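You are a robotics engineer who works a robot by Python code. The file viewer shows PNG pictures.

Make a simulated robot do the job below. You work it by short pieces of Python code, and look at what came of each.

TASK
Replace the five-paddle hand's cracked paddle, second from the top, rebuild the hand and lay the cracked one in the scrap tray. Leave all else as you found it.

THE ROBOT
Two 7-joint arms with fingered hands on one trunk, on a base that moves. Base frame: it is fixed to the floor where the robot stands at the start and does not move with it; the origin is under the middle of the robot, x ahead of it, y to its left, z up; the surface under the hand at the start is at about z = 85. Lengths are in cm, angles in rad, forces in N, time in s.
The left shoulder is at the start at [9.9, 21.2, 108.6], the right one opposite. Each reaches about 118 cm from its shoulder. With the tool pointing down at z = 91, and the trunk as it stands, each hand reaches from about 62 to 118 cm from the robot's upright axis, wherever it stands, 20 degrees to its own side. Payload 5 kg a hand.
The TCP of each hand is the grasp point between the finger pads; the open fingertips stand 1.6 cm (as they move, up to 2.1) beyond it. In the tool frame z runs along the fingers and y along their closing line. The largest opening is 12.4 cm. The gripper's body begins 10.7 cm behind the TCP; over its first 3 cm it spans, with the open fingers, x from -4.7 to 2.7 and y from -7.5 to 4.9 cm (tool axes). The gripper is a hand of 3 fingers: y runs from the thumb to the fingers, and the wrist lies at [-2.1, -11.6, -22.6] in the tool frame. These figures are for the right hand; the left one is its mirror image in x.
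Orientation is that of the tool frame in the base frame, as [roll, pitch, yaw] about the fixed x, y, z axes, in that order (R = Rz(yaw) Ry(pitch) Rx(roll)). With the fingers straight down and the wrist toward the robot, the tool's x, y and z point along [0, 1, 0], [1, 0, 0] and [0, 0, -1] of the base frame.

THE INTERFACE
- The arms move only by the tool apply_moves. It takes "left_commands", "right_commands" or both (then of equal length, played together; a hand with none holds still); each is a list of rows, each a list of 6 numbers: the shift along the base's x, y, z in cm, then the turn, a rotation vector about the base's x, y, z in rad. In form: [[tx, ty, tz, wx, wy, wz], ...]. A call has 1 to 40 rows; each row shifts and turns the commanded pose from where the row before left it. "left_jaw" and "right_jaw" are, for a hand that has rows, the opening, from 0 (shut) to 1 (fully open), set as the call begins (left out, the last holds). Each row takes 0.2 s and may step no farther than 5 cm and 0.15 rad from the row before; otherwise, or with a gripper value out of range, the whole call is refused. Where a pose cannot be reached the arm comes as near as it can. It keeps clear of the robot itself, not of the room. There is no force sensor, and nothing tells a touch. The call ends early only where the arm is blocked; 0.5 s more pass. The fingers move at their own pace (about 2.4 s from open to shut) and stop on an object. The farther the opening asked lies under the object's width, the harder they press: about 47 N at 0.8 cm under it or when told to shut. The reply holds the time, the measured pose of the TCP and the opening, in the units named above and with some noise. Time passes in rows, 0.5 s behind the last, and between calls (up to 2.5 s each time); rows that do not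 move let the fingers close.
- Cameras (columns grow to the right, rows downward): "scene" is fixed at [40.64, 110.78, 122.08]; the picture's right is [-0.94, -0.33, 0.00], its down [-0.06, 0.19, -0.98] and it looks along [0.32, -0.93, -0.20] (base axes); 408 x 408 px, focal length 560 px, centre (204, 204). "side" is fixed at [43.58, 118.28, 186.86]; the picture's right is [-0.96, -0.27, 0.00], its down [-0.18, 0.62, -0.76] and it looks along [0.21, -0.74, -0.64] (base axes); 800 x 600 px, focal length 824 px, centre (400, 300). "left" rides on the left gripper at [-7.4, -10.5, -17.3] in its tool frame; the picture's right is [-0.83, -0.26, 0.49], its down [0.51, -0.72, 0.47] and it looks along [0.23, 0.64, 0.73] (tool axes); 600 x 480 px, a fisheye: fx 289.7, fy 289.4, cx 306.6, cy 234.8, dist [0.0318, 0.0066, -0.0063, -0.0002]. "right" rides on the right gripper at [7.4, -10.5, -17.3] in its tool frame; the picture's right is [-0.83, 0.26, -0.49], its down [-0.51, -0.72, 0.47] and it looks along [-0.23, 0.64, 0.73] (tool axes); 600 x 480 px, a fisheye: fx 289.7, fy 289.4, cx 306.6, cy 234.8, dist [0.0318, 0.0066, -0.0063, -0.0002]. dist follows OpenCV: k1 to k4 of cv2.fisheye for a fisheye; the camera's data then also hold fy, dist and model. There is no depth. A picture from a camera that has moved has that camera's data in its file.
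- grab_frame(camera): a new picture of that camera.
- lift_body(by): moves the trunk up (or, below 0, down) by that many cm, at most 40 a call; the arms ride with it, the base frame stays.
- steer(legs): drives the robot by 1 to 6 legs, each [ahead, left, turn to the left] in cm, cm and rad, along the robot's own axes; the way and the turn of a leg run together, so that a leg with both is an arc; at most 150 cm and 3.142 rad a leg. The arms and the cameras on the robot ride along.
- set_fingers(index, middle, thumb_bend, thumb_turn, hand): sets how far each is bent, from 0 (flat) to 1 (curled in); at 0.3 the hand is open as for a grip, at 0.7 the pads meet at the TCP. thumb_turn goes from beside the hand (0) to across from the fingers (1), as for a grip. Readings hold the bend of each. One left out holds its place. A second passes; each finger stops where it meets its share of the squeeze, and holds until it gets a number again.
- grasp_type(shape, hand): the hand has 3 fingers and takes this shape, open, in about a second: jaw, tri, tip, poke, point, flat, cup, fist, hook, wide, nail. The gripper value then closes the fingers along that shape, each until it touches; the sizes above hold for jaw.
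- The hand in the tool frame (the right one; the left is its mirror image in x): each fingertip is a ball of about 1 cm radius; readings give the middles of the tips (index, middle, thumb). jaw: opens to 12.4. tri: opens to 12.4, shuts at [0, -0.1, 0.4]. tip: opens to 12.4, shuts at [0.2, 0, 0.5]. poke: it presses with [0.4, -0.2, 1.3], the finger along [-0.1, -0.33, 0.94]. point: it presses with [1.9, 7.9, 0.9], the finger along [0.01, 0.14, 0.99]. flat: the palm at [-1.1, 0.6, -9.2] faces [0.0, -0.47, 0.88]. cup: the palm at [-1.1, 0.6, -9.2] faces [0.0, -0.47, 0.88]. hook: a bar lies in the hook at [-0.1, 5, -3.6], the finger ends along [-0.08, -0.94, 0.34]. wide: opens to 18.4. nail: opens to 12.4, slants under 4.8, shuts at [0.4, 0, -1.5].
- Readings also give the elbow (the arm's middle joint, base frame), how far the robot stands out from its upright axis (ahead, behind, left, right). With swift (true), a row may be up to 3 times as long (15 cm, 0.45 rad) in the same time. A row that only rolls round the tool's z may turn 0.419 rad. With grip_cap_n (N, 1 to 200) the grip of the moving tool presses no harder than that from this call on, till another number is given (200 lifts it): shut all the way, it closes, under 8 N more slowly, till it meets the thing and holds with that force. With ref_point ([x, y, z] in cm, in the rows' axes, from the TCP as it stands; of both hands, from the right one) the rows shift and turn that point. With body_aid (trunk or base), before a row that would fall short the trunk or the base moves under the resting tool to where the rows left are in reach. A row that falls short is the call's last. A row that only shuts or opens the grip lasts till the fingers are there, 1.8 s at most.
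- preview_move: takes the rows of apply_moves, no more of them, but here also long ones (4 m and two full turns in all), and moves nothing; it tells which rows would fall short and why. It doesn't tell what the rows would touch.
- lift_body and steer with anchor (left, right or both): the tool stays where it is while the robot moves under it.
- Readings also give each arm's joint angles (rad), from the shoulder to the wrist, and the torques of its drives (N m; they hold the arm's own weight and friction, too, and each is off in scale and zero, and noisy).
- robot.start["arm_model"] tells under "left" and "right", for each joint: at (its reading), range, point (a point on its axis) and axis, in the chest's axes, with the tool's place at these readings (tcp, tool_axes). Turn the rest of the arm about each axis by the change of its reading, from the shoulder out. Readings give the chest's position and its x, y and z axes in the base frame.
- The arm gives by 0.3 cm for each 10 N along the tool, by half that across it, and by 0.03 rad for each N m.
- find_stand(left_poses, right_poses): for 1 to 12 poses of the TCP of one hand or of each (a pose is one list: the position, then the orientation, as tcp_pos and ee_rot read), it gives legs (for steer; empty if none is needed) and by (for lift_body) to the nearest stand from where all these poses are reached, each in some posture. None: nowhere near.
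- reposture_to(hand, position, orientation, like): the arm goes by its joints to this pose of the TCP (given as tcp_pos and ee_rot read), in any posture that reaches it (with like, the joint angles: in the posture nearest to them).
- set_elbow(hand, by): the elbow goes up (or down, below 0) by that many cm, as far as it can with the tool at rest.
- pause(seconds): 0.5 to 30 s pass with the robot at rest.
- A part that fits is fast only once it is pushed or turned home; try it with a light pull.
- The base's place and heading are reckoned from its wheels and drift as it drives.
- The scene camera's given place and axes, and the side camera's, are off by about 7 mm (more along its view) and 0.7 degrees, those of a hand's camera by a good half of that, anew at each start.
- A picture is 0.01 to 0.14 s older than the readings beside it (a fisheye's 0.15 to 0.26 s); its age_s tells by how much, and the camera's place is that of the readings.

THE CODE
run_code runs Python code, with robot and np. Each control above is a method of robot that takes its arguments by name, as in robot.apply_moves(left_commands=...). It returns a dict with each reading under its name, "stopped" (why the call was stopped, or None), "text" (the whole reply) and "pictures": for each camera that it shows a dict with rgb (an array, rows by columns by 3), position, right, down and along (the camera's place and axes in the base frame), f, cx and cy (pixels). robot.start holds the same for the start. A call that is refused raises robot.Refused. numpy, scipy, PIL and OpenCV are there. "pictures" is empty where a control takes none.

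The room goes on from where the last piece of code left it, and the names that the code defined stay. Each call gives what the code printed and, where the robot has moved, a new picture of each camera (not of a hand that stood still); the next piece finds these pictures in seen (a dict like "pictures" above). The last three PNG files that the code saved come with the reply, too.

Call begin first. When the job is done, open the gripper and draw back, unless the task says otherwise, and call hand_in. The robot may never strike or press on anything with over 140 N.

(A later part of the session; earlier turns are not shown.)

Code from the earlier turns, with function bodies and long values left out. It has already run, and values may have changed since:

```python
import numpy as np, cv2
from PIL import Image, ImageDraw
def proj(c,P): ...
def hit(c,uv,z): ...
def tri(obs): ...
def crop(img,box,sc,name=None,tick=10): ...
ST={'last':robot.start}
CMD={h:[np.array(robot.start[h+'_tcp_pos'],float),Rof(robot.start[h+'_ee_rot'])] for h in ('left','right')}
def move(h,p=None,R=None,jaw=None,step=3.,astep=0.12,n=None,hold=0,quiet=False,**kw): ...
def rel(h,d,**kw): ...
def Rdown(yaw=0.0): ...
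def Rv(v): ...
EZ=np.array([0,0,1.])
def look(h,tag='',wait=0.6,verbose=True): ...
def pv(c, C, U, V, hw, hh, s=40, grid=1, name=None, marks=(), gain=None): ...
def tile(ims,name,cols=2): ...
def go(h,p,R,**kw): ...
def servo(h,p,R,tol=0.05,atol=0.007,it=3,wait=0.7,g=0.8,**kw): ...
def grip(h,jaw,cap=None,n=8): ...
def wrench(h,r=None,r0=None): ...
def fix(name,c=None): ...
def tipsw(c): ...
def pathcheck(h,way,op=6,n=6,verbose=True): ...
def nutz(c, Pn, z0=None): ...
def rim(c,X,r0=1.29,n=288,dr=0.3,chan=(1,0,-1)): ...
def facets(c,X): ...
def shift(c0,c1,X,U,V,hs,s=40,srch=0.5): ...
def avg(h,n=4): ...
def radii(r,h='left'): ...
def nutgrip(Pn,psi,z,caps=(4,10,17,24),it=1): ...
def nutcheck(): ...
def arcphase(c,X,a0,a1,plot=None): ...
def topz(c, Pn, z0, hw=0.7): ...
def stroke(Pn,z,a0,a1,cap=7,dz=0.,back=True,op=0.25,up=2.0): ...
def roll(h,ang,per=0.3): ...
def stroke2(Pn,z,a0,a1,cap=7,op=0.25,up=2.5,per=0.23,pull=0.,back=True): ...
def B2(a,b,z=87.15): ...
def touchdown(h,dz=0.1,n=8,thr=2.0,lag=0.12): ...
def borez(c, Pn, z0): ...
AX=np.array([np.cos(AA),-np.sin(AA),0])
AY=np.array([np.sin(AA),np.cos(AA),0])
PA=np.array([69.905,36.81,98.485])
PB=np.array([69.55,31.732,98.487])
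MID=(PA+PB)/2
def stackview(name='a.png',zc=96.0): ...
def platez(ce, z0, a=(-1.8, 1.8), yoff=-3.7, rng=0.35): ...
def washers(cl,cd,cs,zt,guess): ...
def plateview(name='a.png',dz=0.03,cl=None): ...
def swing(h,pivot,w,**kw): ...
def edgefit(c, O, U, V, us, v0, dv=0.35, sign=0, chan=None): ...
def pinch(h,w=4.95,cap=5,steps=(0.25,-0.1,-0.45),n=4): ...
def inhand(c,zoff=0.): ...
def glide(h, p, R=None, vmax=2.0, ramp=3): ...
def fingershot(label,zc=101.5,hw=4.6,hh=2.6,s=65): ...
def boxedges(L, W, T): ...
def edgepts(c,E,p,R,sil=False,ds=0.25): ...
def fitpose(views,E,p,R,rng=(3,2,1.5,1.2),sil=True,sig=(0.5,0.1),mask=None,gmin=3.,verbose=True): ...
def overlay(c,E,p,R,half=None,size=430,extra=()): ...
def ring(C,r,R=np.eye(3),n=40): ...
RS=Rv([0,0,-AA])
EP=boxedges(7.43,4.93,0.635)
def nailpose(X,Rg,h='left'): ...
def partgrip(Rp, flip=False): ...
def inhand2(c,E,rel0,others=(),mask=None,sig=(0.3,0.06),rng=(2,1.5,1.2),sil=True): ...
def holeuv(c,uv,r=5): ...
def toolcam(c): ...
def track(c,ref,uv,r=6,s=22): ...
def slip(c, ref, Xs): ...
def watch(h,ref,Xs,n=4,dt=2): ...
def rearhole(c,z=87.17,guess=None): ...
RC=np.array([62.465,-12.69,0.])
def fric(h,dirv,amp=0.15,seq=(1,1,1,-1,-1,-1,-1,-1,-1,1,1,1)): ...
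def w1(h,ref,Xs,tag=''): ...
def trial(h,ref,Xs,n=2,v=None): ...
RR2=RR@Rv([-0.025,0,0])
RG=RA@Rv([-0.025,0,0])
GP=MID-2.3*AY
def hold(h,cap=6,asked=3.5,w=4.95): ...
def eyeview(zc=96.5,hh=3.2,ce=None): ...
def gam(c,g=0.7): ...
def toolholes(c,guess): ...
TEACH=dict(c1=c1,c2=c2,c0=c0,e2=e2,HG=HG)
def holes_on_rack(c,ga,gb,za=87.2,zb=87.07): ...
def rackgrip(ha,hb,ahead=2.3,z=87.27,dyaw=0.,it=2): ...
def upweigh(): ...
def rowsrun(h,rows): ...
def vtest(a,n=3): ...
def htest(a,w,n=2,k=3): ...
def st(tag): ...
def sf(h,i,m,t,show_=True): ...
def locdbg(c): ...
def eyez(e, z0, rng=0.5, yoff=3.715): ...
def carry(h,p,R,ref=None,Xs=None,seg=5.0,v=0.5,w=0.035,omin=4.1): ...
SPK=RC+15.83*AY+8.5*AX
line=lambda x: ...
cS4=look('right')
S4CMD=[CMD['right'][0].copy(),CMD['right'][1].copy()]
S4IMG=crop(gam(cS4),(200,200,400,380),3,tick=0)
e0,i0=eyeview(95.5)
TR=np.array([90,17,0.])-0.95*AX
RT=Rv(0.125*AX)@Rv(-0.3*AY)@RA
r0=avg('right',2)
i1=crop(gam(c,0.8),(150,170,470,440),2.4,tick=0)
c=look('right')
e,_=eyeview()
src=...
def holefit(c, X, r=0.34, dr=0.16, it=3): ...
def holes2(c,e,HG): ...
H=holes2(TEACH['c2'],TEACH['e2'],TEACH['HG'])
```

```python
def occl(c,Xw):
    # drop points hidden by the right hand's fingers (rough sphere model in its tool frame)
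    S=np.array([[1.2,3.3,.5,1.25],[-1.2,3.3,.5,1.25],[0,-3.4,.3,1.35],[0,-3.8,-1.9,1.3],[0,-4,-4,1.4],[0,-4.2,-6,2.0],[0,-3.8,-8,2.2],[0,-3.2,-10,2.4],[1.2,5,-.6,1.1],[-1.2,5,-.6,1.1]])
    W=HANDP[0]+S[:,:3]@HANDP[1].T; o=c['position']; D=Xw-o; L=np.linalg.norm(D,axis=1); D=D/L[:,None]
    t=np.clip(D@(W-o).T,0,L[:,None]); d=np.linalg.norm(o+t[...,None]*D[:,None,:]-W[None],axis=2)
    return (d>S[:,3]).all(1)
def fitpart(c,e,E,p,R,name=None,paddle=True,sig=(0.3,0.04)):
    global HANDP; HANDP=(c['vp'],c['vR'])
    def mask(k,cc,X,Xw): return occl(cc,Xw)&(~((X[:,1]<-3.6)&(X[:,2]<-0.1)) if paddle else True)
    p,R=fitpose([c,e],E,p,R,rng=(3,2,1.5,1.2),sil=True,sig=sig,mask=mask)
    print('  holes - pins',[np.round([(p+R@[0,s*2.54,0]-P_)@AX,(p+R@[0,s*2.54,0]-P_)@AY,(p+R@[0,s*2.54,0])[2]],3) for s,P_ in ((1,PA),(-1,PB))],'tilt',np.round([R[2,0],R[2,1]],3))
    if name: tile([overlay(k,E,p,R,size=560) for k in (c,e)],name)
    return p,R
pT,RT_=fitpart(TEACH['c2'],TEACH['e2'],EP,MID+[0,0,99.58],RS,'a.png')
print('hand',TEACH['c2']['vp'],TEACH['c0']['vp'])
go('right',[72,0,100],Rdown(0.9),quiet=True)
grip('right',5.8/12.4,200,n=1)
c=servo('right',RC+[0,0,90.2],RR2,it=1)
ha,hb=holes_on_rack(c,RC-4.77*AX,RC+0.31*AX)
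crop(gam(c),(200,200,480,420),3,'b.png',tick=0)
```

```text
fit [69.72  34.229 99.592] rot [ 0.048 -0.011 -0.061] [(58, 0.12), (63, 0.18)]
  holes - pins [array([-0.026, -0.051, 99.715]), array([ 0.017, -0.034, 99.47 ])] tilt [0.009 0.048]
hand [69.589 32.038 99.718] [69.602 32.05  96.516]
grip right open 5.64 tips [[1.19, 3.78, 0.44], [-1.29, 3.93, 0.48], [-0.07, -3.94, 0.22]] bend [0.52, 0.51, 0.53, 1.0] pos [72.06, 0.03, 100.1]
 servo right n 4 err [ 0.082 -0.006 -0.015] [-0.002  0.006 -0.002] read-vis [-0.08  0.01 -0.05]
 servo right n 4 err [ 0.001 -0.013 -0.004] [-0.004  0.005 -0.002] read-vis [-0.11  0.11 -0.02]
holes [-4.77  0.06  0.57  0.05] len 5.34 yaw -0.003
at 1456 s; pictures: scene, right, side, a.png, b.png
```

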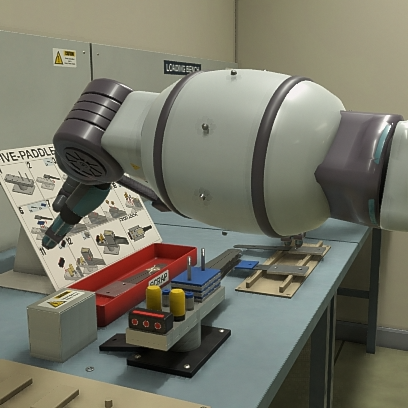

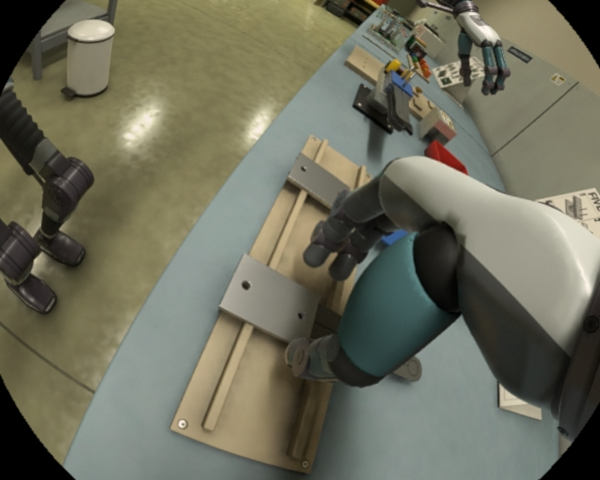

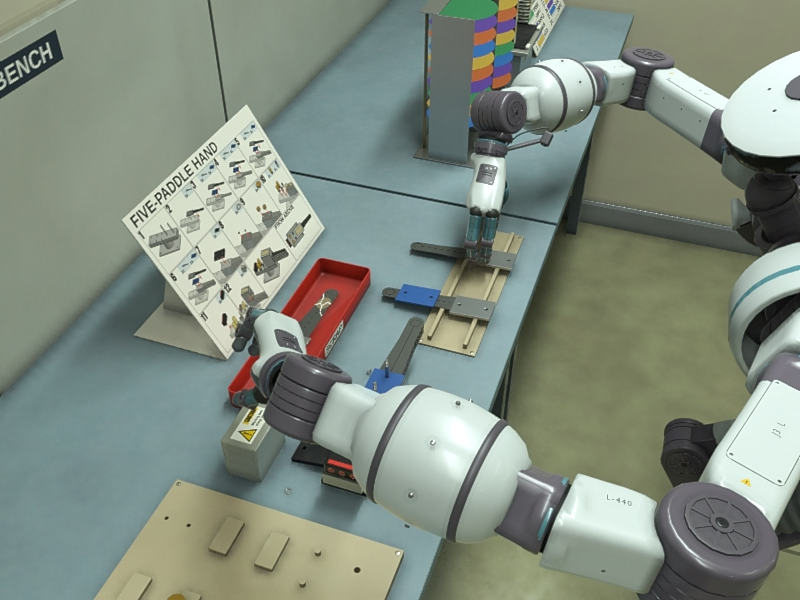

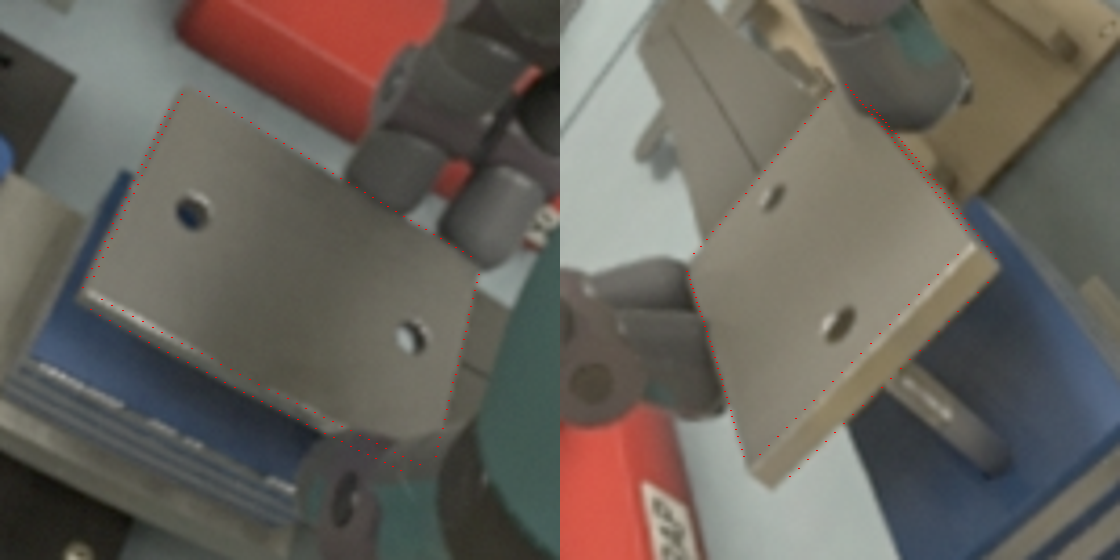

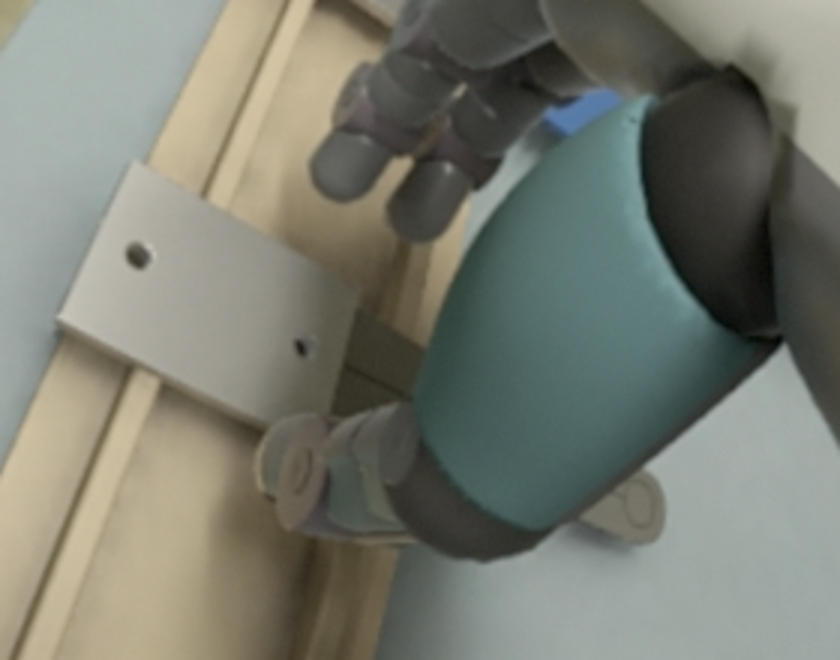

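```python
RP2=Rv(0.03*AY)@RR2
c=servo('right',RC+0.02*AX+0.05*AY+[0,0,87.27],RP2,it=2,step=0.6)
hold('right',cap=7.5); c0=look('right')
ha,hb=holes_on_rack(c0,RC-4.77*AX,RC+0.31*AX); Xt=ha+18.4*AX; Xt[2]=86.45
XS=[c0['vR'].T@(X-c0['vp']) for X in (ha,hb,Xt)]; print(XS); ref=c0
rel('right',[0,0,1.0],n=4,quiet=True); c=look('right'); print(slip(c,ref,XS))
assert abs(slip(c,ref,XS)[2][1])<1.0
carry('right',RC+[0,0,89.7],RR2,ref,XS)
carry('right',RC+8*AY+[0,0,89.8],Rdown(0.4)@Rv([-0.025,0,0]),ref,XS)
c=look('right')
Image.fromarray(gam(c,0.8)).resize((1200,960),Image.BICUBIC).save('a.png')
```

```text
servo right n 3 err [-0.048 -0.013  0.042] [-0.002  0.002 -0.002] read-vis [-0.17 -0.02  0.02]
pinch 4.77 [[1.2, 3.29, 0.53], [-1.32, 3.26, 0.54], [0.0, -3.39, 0.3]] [62.27, -12.67, 87.31]
grip right open 4.73 tips [[1.2, 3.29, 0.53], [-1.26, 3.23, 0.49], [0.0, -3.39, 0.3]] bend [0.55, 0.55, 0.55, 1.0] pos [62.27, -12.68, 87.3]
loc right 3 res 0.12 tcp [ 62.445 -12.657  87.278] vis-read [ 0.18  0.01 -0.02] [-0.001 -0.     0.001]
holes [-4.76  0.17  0.51  0.11] len 5.27 yaw -0.011
[array([4.738, 0.118, 0.231]), array([-0.538,  0.071,  0.193]), array([-13.676,   0.152,   0.398])]
loc right 3 res 0.06 tcp [ 62.466 -12.653  88.343] vis-read [ 0.06  0.09 -0.03] [-0.    -0.     0.001]
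[(0.99, -0.0, -0.13), (0.93, -0.002, -0.1), (0.92, 0.192, 0.42)]
  carry 1466.4 [62.33, -12.7, 89.68] 4.73 [(0.92, -0.031, -0.06), (0.55, -0.105, -0.3), (0.95, 0.138, 0.32)]
  carry 1468.5 [62.47, -10.69, 89.81] 4.67 [(0.96, 0.08, 0.19), (0.69, -0.07, -0.0), (0.92, -0.104, -0.61)]
  carry 1470.3 [62.69, -8.8, 89.82] 4.67 [(0.93, 0.095, 0.15), (0.64, -0.376, 0.92), (0.93, -0.083, -0.82)]
  carry 1472.4 [62.91, -6.64, 89.67] 4.54 [(0.89, 0.078, -1.16), (0.57, -1.735, -18.1), (0.91, 0.372, 2.99)]
  carry 1474.4 [62.97, -4.67, 89.67] 4.54 [(0.96, -0.022, -0.11), (0.55, -1.567, -17.56), (0.87, 0.467, -0.51)]
loc right 14 res 0.05 tcp [63.011 -4.734 89.691] vis-read [ 0.05 -0.08  0.01] [ 0.001 -0.     0.001]
at 1475 s; pictures: scene, right, side, a.png
```

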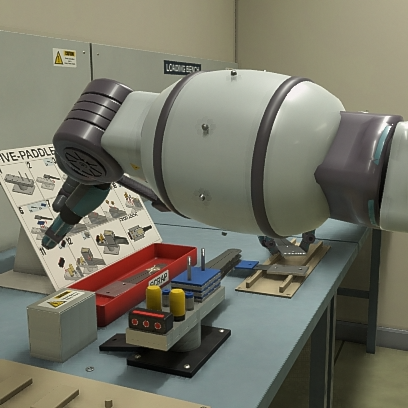

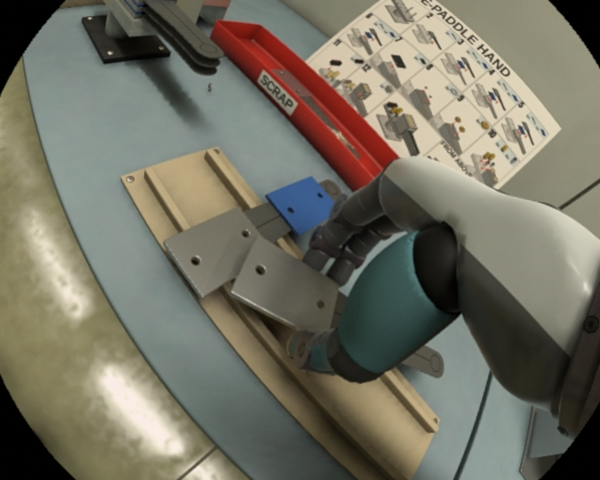

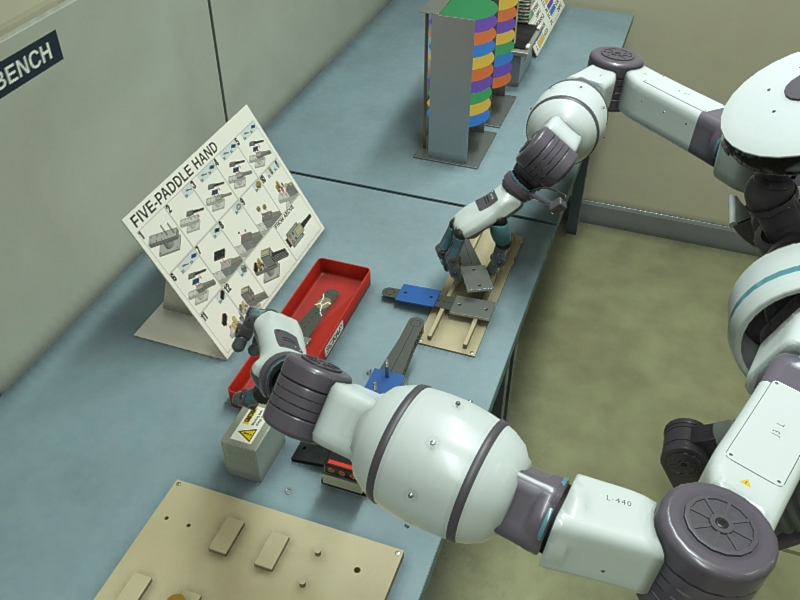

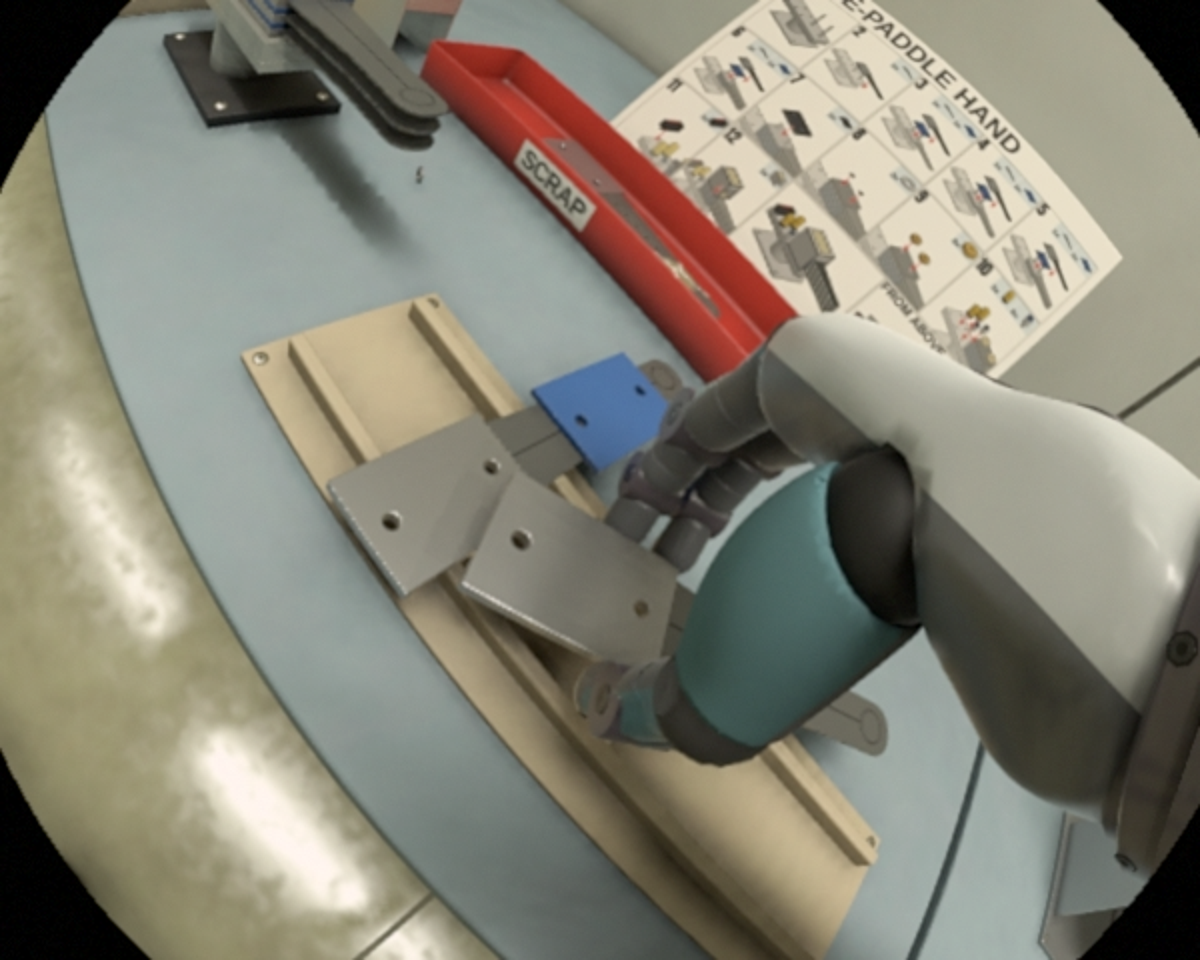

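```python
XS=[XS[0],XS[2]]
carry('right',[66,3,93],RG,ref,XS)
carry('right',[68,9,99.6],RG,ref,XS)
carry('right',GP+[0,0,99.7],RG,ref,XS,seg=6.0,v=0.6)
c=look('right'); e,ie=eyeview(98.5)
pG=c['vp']+c['vR']@[2.25,0.05,0.2]
p_,R_=fitpart(c,e,EP,pG,RS,'a.png')
H=holes2(c,e,[c['vR'].T@(p_+R_@[0,s*2.54,0]-c['vp']) for s in (1,-1)])
ie.save('b.png')
```

```text
carry 1477.1 [64.31, -0.69, 91.32] 4.51 [(0.95, -0.034, -0.24), (0.88, 0.492, -0.45)]
  carry 1479.3 [65.92, 2.96, 92.92] 4.57 [(0.72, 0.238, -0.89), (0.63, -0.095, 0.73)]
  carry 1481.7 [67.08, 6.12, 96.24] 4.5 [(0.51, 0.029, -1.46), (0.63, 0.333, 1.69)]
  carry 1484.2 [68.02, 9.04, 99.67] 4.5 [(0.47, -0.12, -0.49), (0.57, -2.658, 16.11)]
  carry 1486.6 [68.45, 14.86, 99.52] 4.48 [(0.46, -0.069, -0.6), (0.57, -0.214, -17.87)]
  carry 1489.0 [68.78, 20.48, 99.67] 4.48 [(-1.0, 0.0, 0.0), (0.56, -0.188, -17.79)]
  carry 1491.4 [69.25, 26.18, 99.56] 4.48 [(0.41, -0.012, -0.38), (0.56, -0.187, -17.7)]
  carry 1493.7 [69.45, 31.96, 99.68] 4.48 [(-1.0, 0.0, 0.0), (0.56, 0.374, 16.0)]
loc right 11 res 0.03 tcp [69.577 31.882 99.535] vis-read [0.02 0.02 0.03] [ 0.001 -0.001  0.001]
fit [69.754 34.106 99.448] rot [ 0.052 -0.011 -0.057] [(57, 0.18), (59, 0.17)]
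  holes - pins [array([ 0.005, -0.171, 99.581]), array([ 0.071, -0.154, 99.315])] tilt [0.01  0.052]
  hole [69.99  36.601 99.523] px [array([-0.4,  0.5]), array([-0.7,  0.2])] own only [70.008 36.601 99.581]
  hole [69.66  31.482 99.241] px [array([ 0.1, -0.2]), array([ 0.2, -0.1])] own only [69.598 31.528 99.315]
at 1494 s; pictures: scene, right, side, a.png, b.png
```

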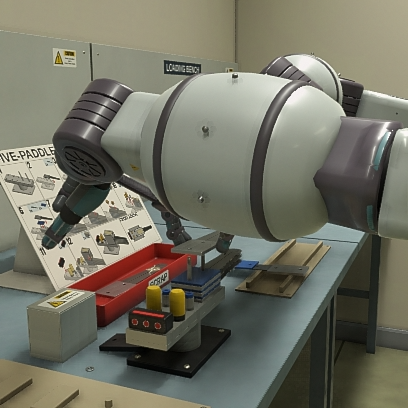

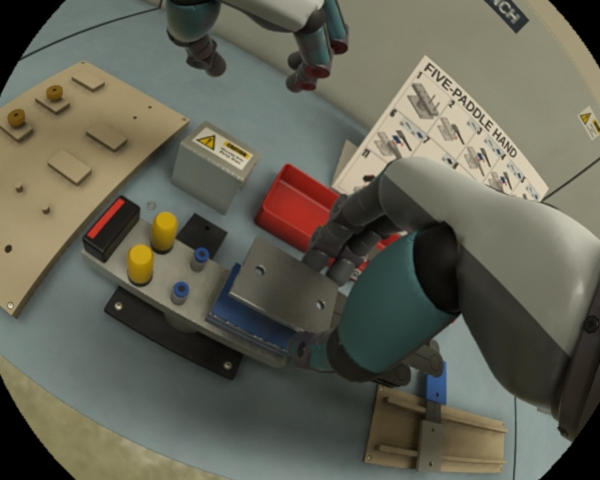

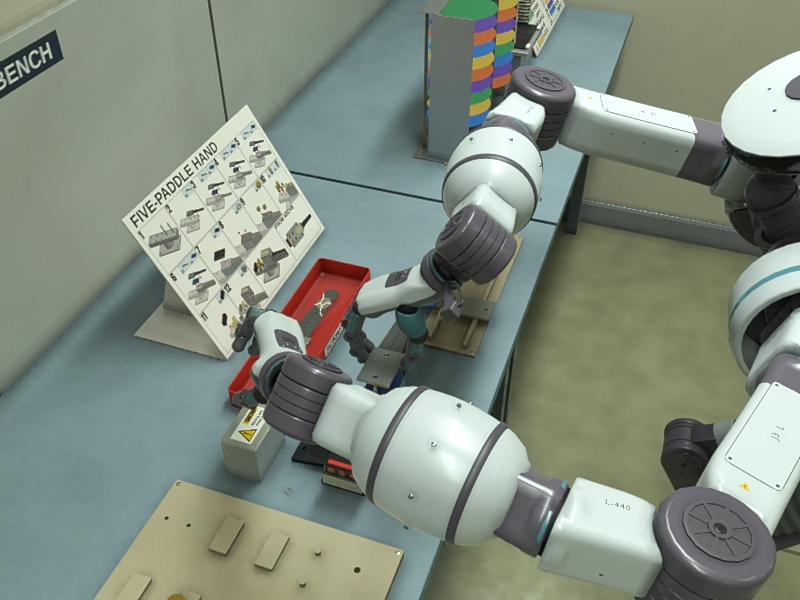

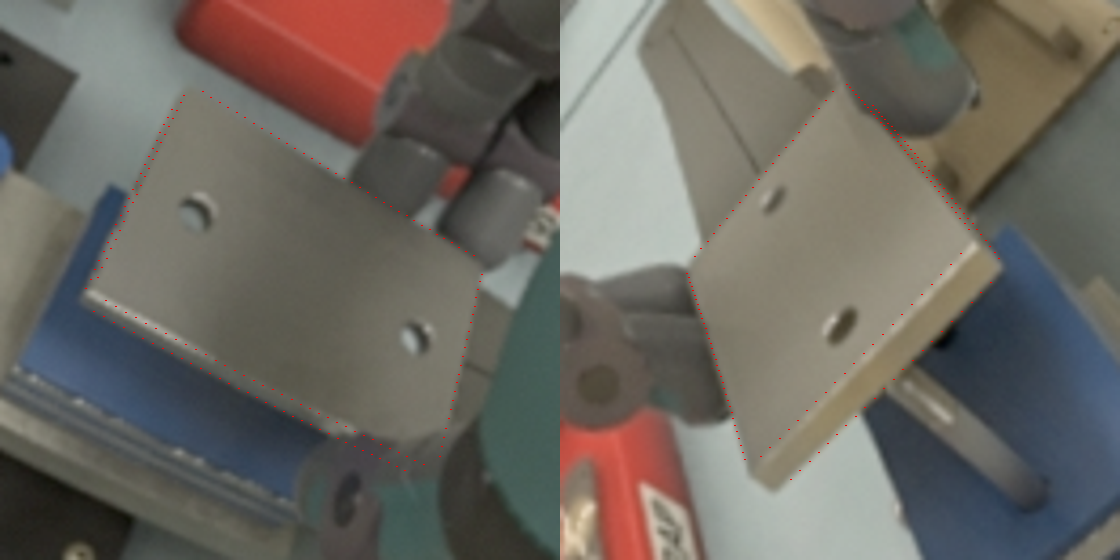

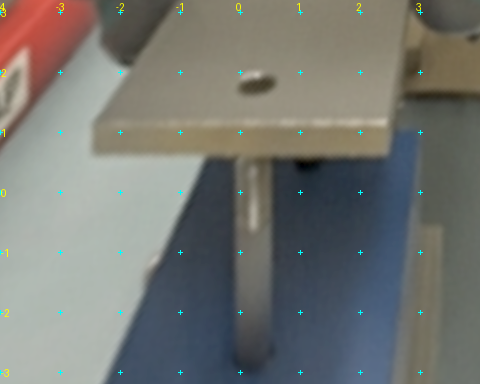

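```python
BIAS=np.array([[0.0,-0.04],[0.0,-0.04]])
def offs(p_,R_): return np.array([[(p_+R_@[0,s*2.54,0]-P_)@AX,(p_+R_@[0,s*2.54,0]-P_)@AY] for s,P_ in ((1,PA),(-1,PB))])
rel('right',-0.07*AX+0.14*AY+[0,0,-0.1],n=2,quiet=True)
c=look('right'); e,ie=eyeview(98.5)
p_,R_=fitpart(c,e,EP,p_-0.07*AX+0.14*AY+[0,0,-0.1],R_)
ref=c; XS=[c['vR'].T@(p_+R_@X-c['vp']) for X in ([0,3.4,0],[-2.3,3.5,0],[0,-16,-0.15])]
o=offs(p_,R_)-BIAS; print(o)
def edgez(e,z0,rng=0.45):
    zs=np.arange(z0-rng,z0+rng,0.02); out=[]
    for a in (-1.7,1.7):
        Pp=MID+3.74*AY+np.linspace(a-0.5,a+0.5,9)[None,:,None]*AX+zs[:,None,None]*EZ
        uv=proj(e,Pp).astype(np.float32); I=cv2.remap(e['rgb'].astype(np.float32),uv[...,0],uv[...,1],cv2.INTER_CUBIC).mean(1)
        d=np.linalg.norm(np.diff(I,axis=0),axis=1); k=d.argmax(); w=np.maximum(d-0.6*d.max(),0)*(np.abs(np.arange(len(d))-k)<8); out.append(float((w*(zs[1:]+zs[:-1])/2).sum()/w.sum()))
    return np.round(out,2)
print('bottom edge',edgez(e,c['vp'][2]-0.75,0.3)-c['vp'][2])
if np.abs(o.mean(0)).max()<0.09:
    r0=avg('right',1)
    for k in range(4):
        rel('right',[0,0,-0.2],n=2,quiet=True); c=look('right',verbose=False); e,ie=eyeview(98.5)
        bz=edgez(e,c['vp'][2]-0.7,0.35)-c['vp'][2]; s=slip(c,ref,XS[1:])
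        print(np.round(c['vp'],2),'bottom',np.round(bz,2),s,np.round(wrench('right',ST['last'],r0)[:3],1),ST['last']['right_opening'])
        if bz.mean()>-0.55: break
tile([ie,crop(gam(c),(220,210,380,370),3,tick=0),crop(gam(fix('scene')),(160,225,240,305),6,tick=0)],'a.png',3)
```

```text
loc right 11 res 0.05 tcp [69.552 32.027 99.472] vis-read [ 0.03 -0.01  0.03] [ 0.001 -0.001  0.001]
fit [69.734 34.252 99.39 ] rot [ 0.053 -0.014 -0.054] [(59, 0.18), (61, 0.2)]
  holes - pins [array([-0.032, -0.027, 99.526]), array([ 0.047, -0.009, 99.253])] tilt [0.013 0.054]
[[-0.032  0.013]
 [ 0.047  0.031]]
bottom edge [-0.512 -0.502]
[69.59 32.04 99.29] bottom [-0.52 -0.51] [(1.0, 0.001, 0.08), (0.98, -0.001, -0.01)] [-0.3  0.3 -0. ] 4.48
at 1497 s; pictures: scene, side, a.png
```

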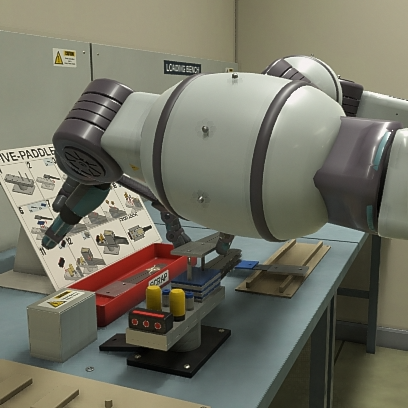

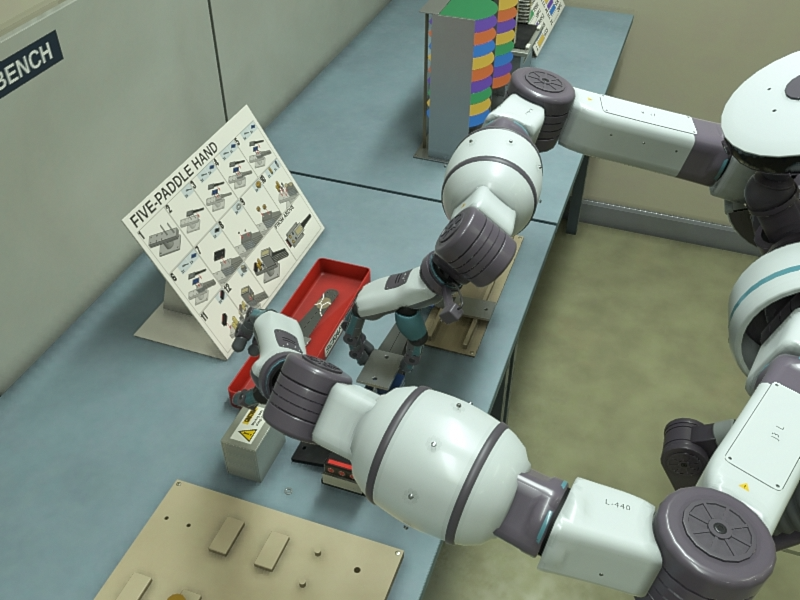

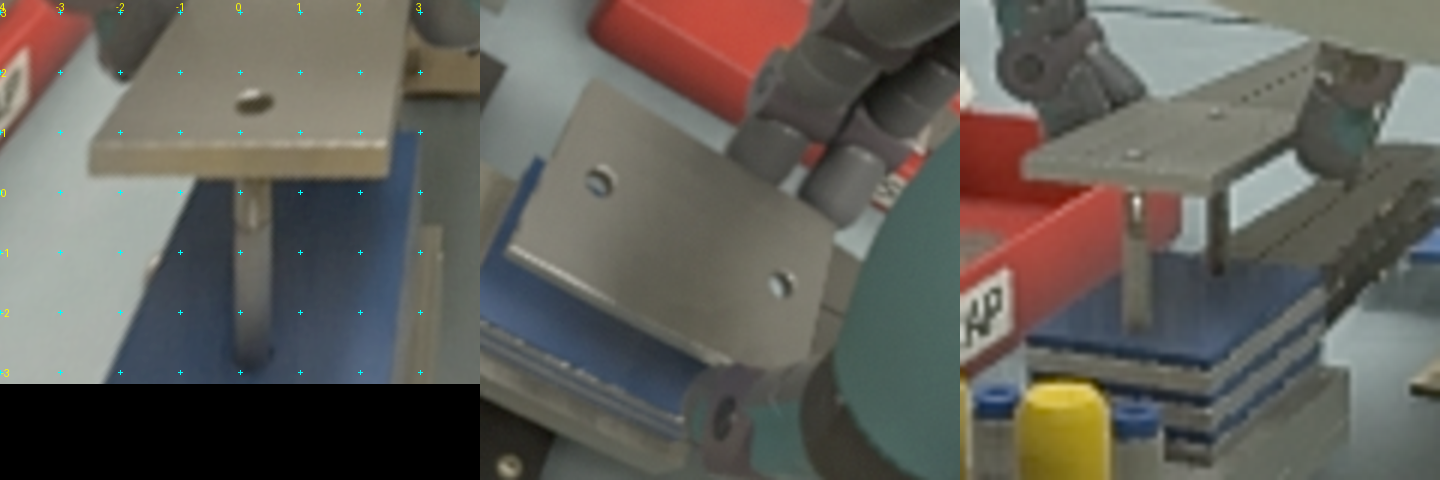

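```python
move('right',CMD['right'][0]+[0,0,0.1],Rv(-0.04*AX)@CMD['right'][1],n=3,quiet=True)
c=look('right'); e,ie=eyeview(98.5)
p_,R_=fitpart(c,e,EP,MID+[0,0,c['vp'][2]-0.2],RS)
o=offs(p_,R_)-BIAS; print(o)
if np.abs(o.mean(0)).max()>0.06:
    rel('right',-o.mean(0)[0]*AX-o.mean(0)[1]*AY,n=1,quiet=True)
    c=look('right'); e,ie=eyeview(98.5); p_,R_=fitpart(c,e,EP,MID+[0,0,c['vp'][2]-0.2],RS); o=offs(p_,R_)-BIAS; print(o)
ref=c; b0=(edgez(e,c['vp'][2]-0.75,0.3)-c['vp'][2]).mean(); print(b0)
if np.abs(o.mean(0)).max()<0.1:
    r0=avg('right',1)
    for k in range(5):
        rel('right',[0,0,-0.2],n=2,quiet=True); c=look('right',verbose=False); e,ie=eyeview(98.5)
        bz=edgez(e,c['vp'][2]+b0+0.05,0.3)-c['vp'][2]; s=slip(c,ref,XS[1:])
        print(np.round(c['vp'],2),'bottom',np.round(bz,2),s,np.round(wrench('right',ST['last'],r0)[:3],1),ST['last']['right_opening'])
        if bz.mean()>b0+0.17 or abs(s[1][1])>0.7: break
tile([ie,crop(gam(c),(220,210,380,370),3,tick=0),crop(gam(fix('scene')),(160,225,240,305),6,tick=0)],'a.png',3)
```

```text
loc right 11 res 0.06 tcp [69.609 32.034 99.332] vis-read [ 0.02  0.01 -0.01] [ 0.003 -0.    -0.001]
fit [69.793 34.255 99.167] rot [ 0.016 -0.012 -0.057] [(57, 0.19), (61, 0.17)]
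  holes - pins [array([ 0.034, -0.017, 99.208]), array([ 0.099, -0.005, 99.126])] tilt [0.012 0.016]
[[0.034 0.023]
 [0.099 0.035]]
loc right 11 res 0.04 tcp [69.533 32.007 99.349] vis-read [-0.06 -0.   -0.07] [0.002 0.    0.   ]
fit [69.714 34.227 99.168] rot [ 0.04  -0.014 -0.049] [(55, 0.13), (63, 0.15)]
  holes - pins [array([-0.063, -0.052, 99.27 ]), array([ 0.043, -0.037, 99.065])] tilt [0.013 0.04 ]
[[-0.063 -0.012]
 [ 0.043  0.003]]
-0.6293974603244124
[69.55 32.02 99.13] bottom [-0.59 -0.58] [(1.0, 0.001, 0.12), (0.98, 0.015, -0.07)] [ 0.5 -0.6 -0. ] 4.52
[69.56 32.01 98.95] bottom [-0.5  -0.49] [(0.98, -0.094, 0.49), (0.93, 0.092, -0.86)] [ 0.2 -1.8 -0.5] 4.47
[69.5  31.98 98.71] bottom [-0.68 -0.65] [(0.97, -0.104, 1.11), (0.96, -0.171, -2.61)] [ 1.2 -0.7  0.4] 4.48
[69.52 31.99 98.55] bottom [-0.66 -0.63] [(0.97, -0.051, 0.08), (0.96, -0.169, -1.4)] [1.7 0.1 0.2] 4.48
[69.49 32.01 98.35] bottom [-0.44 -0.4 ] [(0.97, -0.362, 0.84), (0.91, 0.344, -2.24)] [ 0.5 -0.8 -1.2] 4.48
at 1507 s; pictures: scene, right, side, a.png
```

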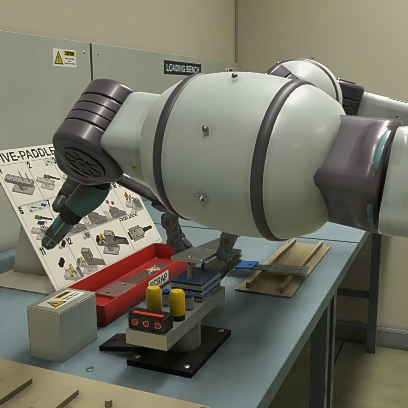

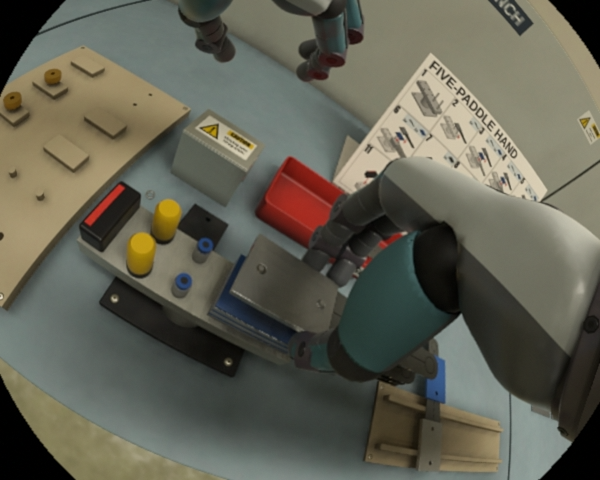

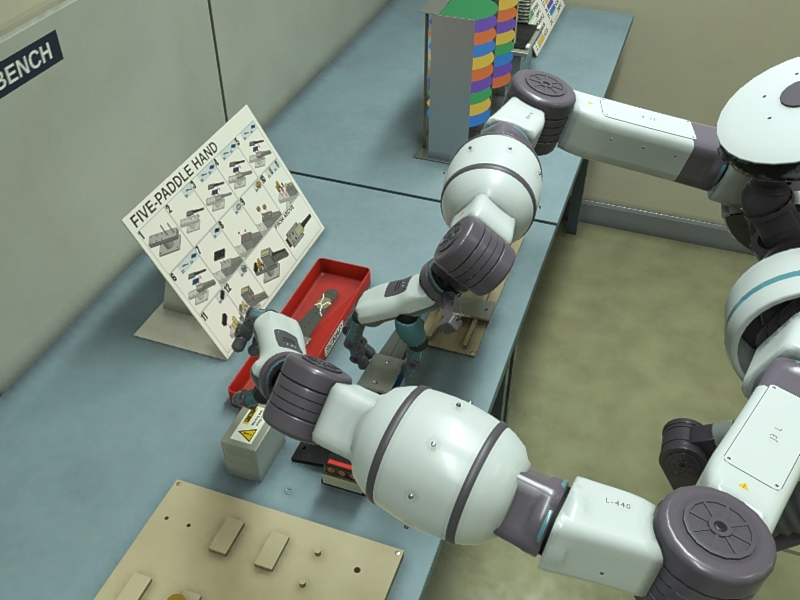

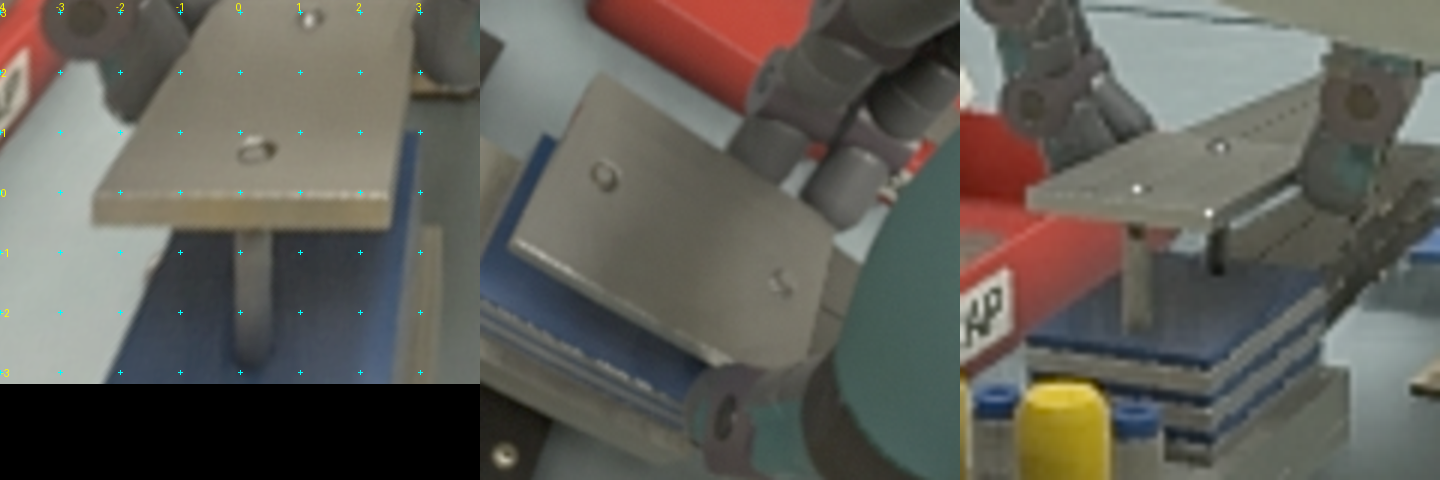

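```python
rel('right',0.07*AX,n=1,quiet=True)
for k in range(12):
    c=look('right',verbose=False) if k==0 else c
    dz=min(0.35,c['vp'][2]-95.62)
    if dz<0.04: break
    rel('right',[0,0,-dz],n=2,quiet=True); c=look('right',verbose=False); e,ie=eyeview(96.5)
    bz=edgez(e,c['vp'][2]-0.5,0.38)-c['vp'][2]; s=slip(c,ref,XS[1:])
    print(np.round(c['vp'],2),'bottom',np.round(bz,2),s,np.round(wrench('right',ST['last'],r0)[:3],1),ST['last']['right_opening'])
    if s[0][1]<-0.7 or abs(s[1][1])>1.2: break
tile([ie,crop(gam(c),(220,210,380,370),3,tick=0),crop(gam(fix('scene')),(160,235,240,315),6,tick=0)],'a.png',3)
```

```text
[69.6  32.03 98.02] bottom [-0.54 -0.54] [(0.97, -0.049, -0.66), (0.94, 0.024, -0.46)] [ 0.4 -3.7  0. ] 4.47
[69.59 32.01 97.87] bottom [-0.62 -0.62] [(0.97, -0.043, -0.07), (0.96, -0.455, -1.0)] [ 0.9 -0.4 -4.2] 4.48
[69.59 31.99 97.29] bottom [-0.47 -0.62] [(0.98, -0.217, 0.11), (0.93, -0.022, -1.69)] [ 1.7 -0.5 -0.5] 4.48
[69.59 32.01 96.95] bottom [-0.51 -0.63] [(0.98, -0.217, 0.07), (0.92, 0.005, -1.74)] [ 0.3 -0.8  0.5] 4.48
[69.59 32.03 96.64] bottom [-0.49 -0.59] [(0.98, -0.228, -0.16), (0.95, 0.055, -1.76)] [2.  0.  0.4] 4.48
[69.6  32.04 96.27] bottom [-0.51 -0.58] [(0.97, -0.221, -0.21), (0.94, 0.066, -1.85)] [ 0.9  1.8 -0.1] 4.48
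[69.55 32.02 95.97] bottom [-0.47 -0.52] [(0.94, -0.317, -0.27), (0.92, 0.18, -2.12)] [-1.  -0.7 -0.5] 4.48
[69.57 31.98 95.68] bottom [-0.43 -0.49] [(0.93, -0.29, 0.29), (0.9, 0.338, -1.77)] [-0.8 -4.5 -0.6] 4.48
[69.6  31.95 95.64] bottom [-0.41 -0.46] [(0.92, -0.284, 0.85), (0.93, 0.399, -1.6)] [ 0.8 -1.4 -1.3] 4.48
at 1520 s; pictures: scene, right, side, a.png
```

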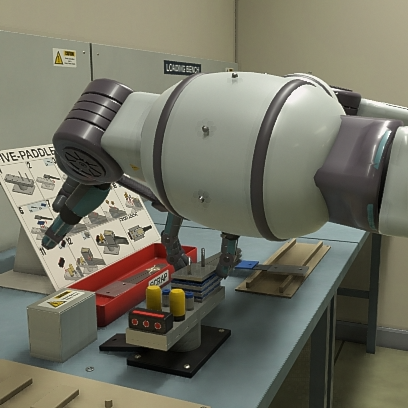

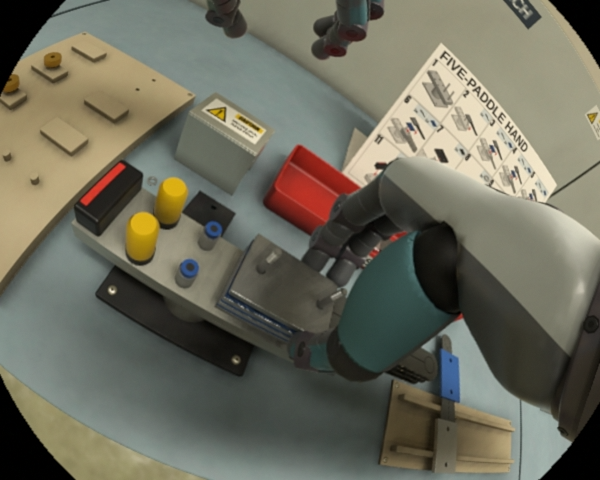

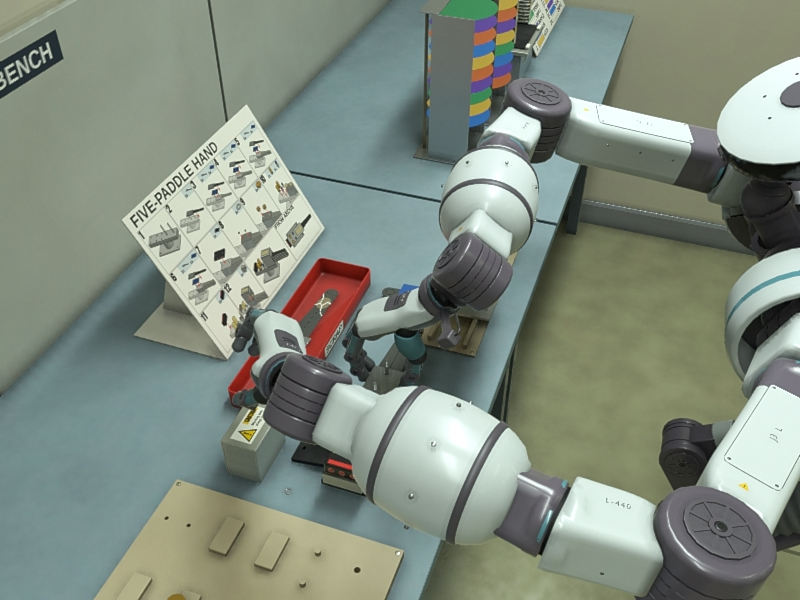

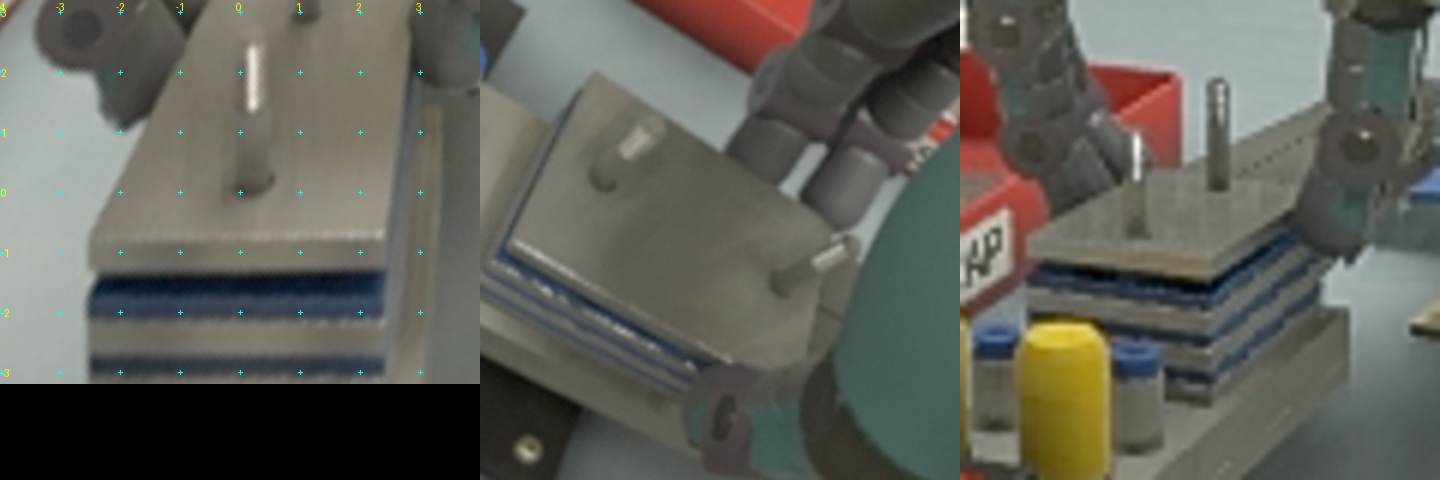

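```python
grip('right',5.8/12.4,200,n=3)
go('right',GP+[0,0,100.8],RG,n=6,quiet=True)
c=look('right'); e,ie=eyeview(95.5)
tile([i0,ie,crop(gam(c),(190,230,350,390),3,tick=0),crop(gam(fix('scene')),(160,235,250,315),5.3,tick=0)],'a.png',2)
```

```text
grip right open 5.64 tips [[1.19, 3.81, 0.52], [-1.32, 3.88, 0.51], [0.0, -4.0, 0.42]] bend [0.51, 0.51, 0.52, 1.0] pos [69.53, 31.97, 95.65]
loc right 10 res 0.06 tcp [ 69.687  31.778 100.792] vis-read [-0.   -0.02 -0.03] [ 0.    -0.001  0.   ]
at 1524 s; pictures: scene, right, side, a.png
```

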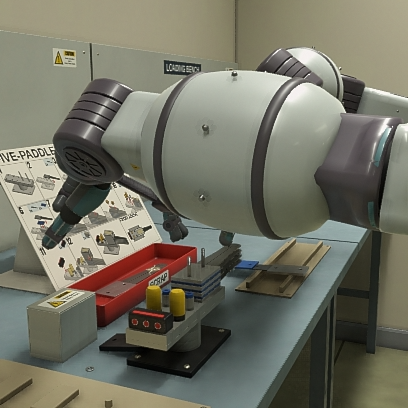

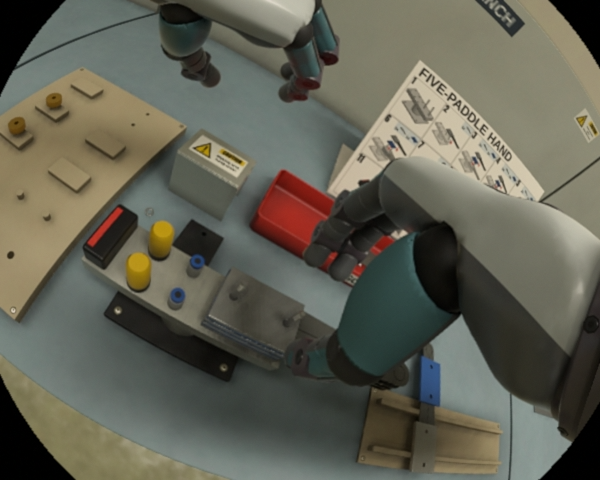

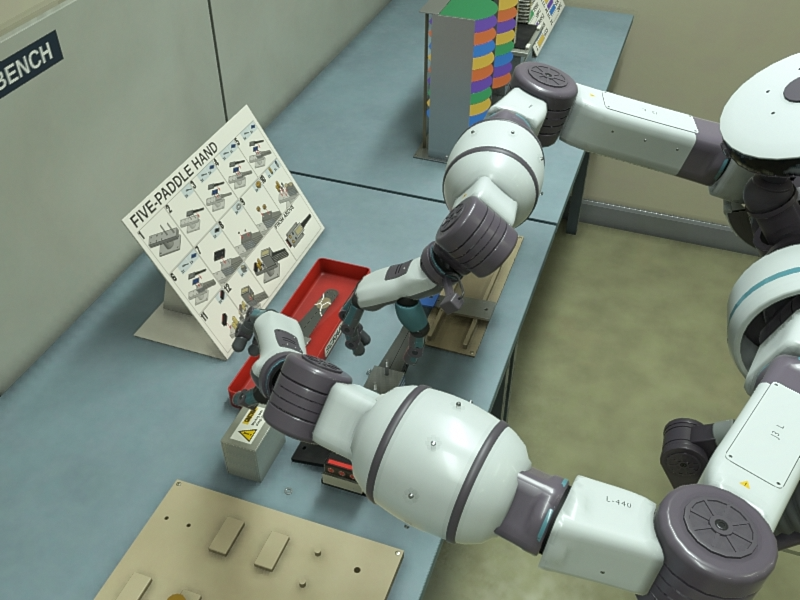

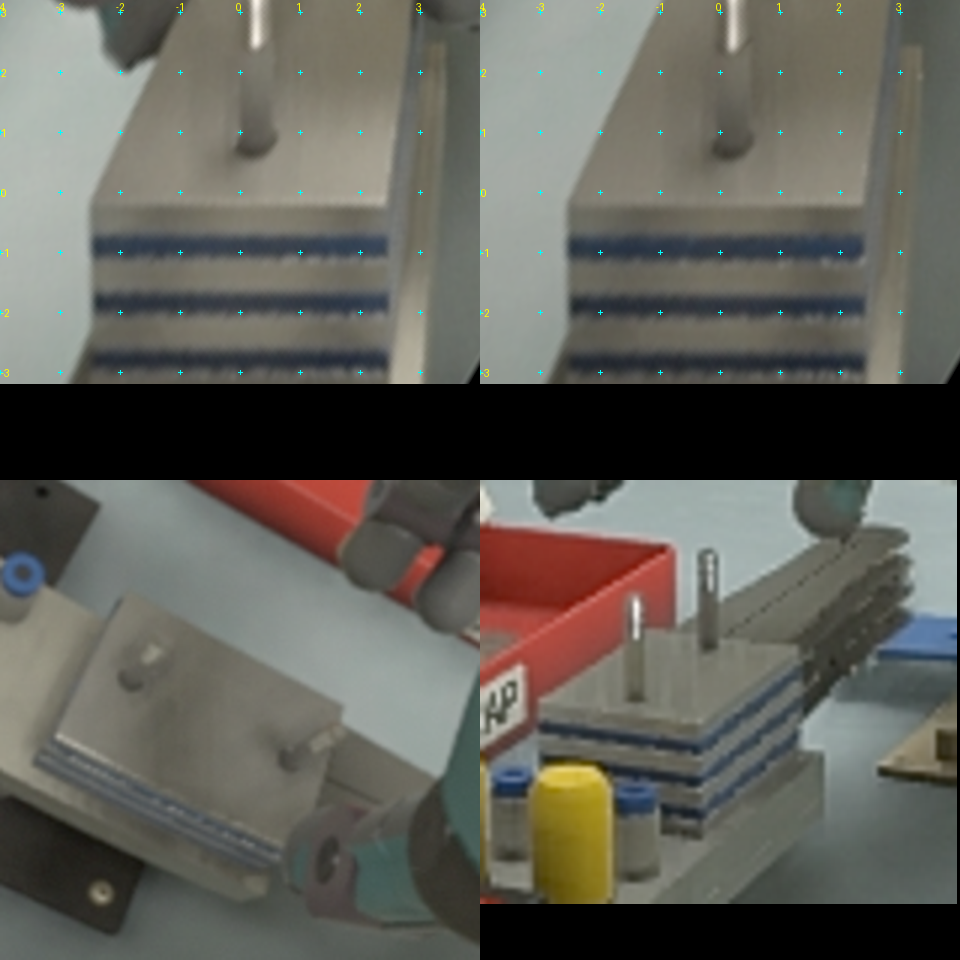

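```python
go('right',SPK+6*AY+[0,0,101.5],Rdown(1.0),quiet=True)
move('right',S4CMD[0]+[0,0,4],S4CMD[1],quiet=True)
move('right',S4CMD[0]+[0,0,0.0],S4CMD[1],n=6,quiet=True)
c=look('right'); print(cS4['tp'],c['tp'])
pts=[(286,286),(215,247),(152,208),(299,201),(212,150)]
print([np.round(track(c,cS4,uv)[1]-uv,2) for uv in pts])
t=toolcam(c); print('hole in tool',hit(t,holeuv(c,(286,286),5),0.08),hit(t,holeuv(cS4,(286,286),5),0.08))
tile([S4IMG,crop(gam(c),(200,200,400,380),3,tick=0)],'a.png')
```

```text
loc right 0 res 0.00 tcp [72.25  2.49 87.26] vis-read [ 0. -0.  0.] [-0.  0. -0.]
[72.27  2.34 87.35] [72.25  2.49 87.26]
[array([-1.15,  0.09]), array([-1.3 ,  0.42]), array([-1.16,  0.86]), array([-1.2 ,  0.47]), array([-1.16,  1.07])]
hole in tool [ 2.669 -0.01   0.08 ] [2.59  0.045 0.08 ]
at 1530 s; pictures: scene, right, side, a.png
```

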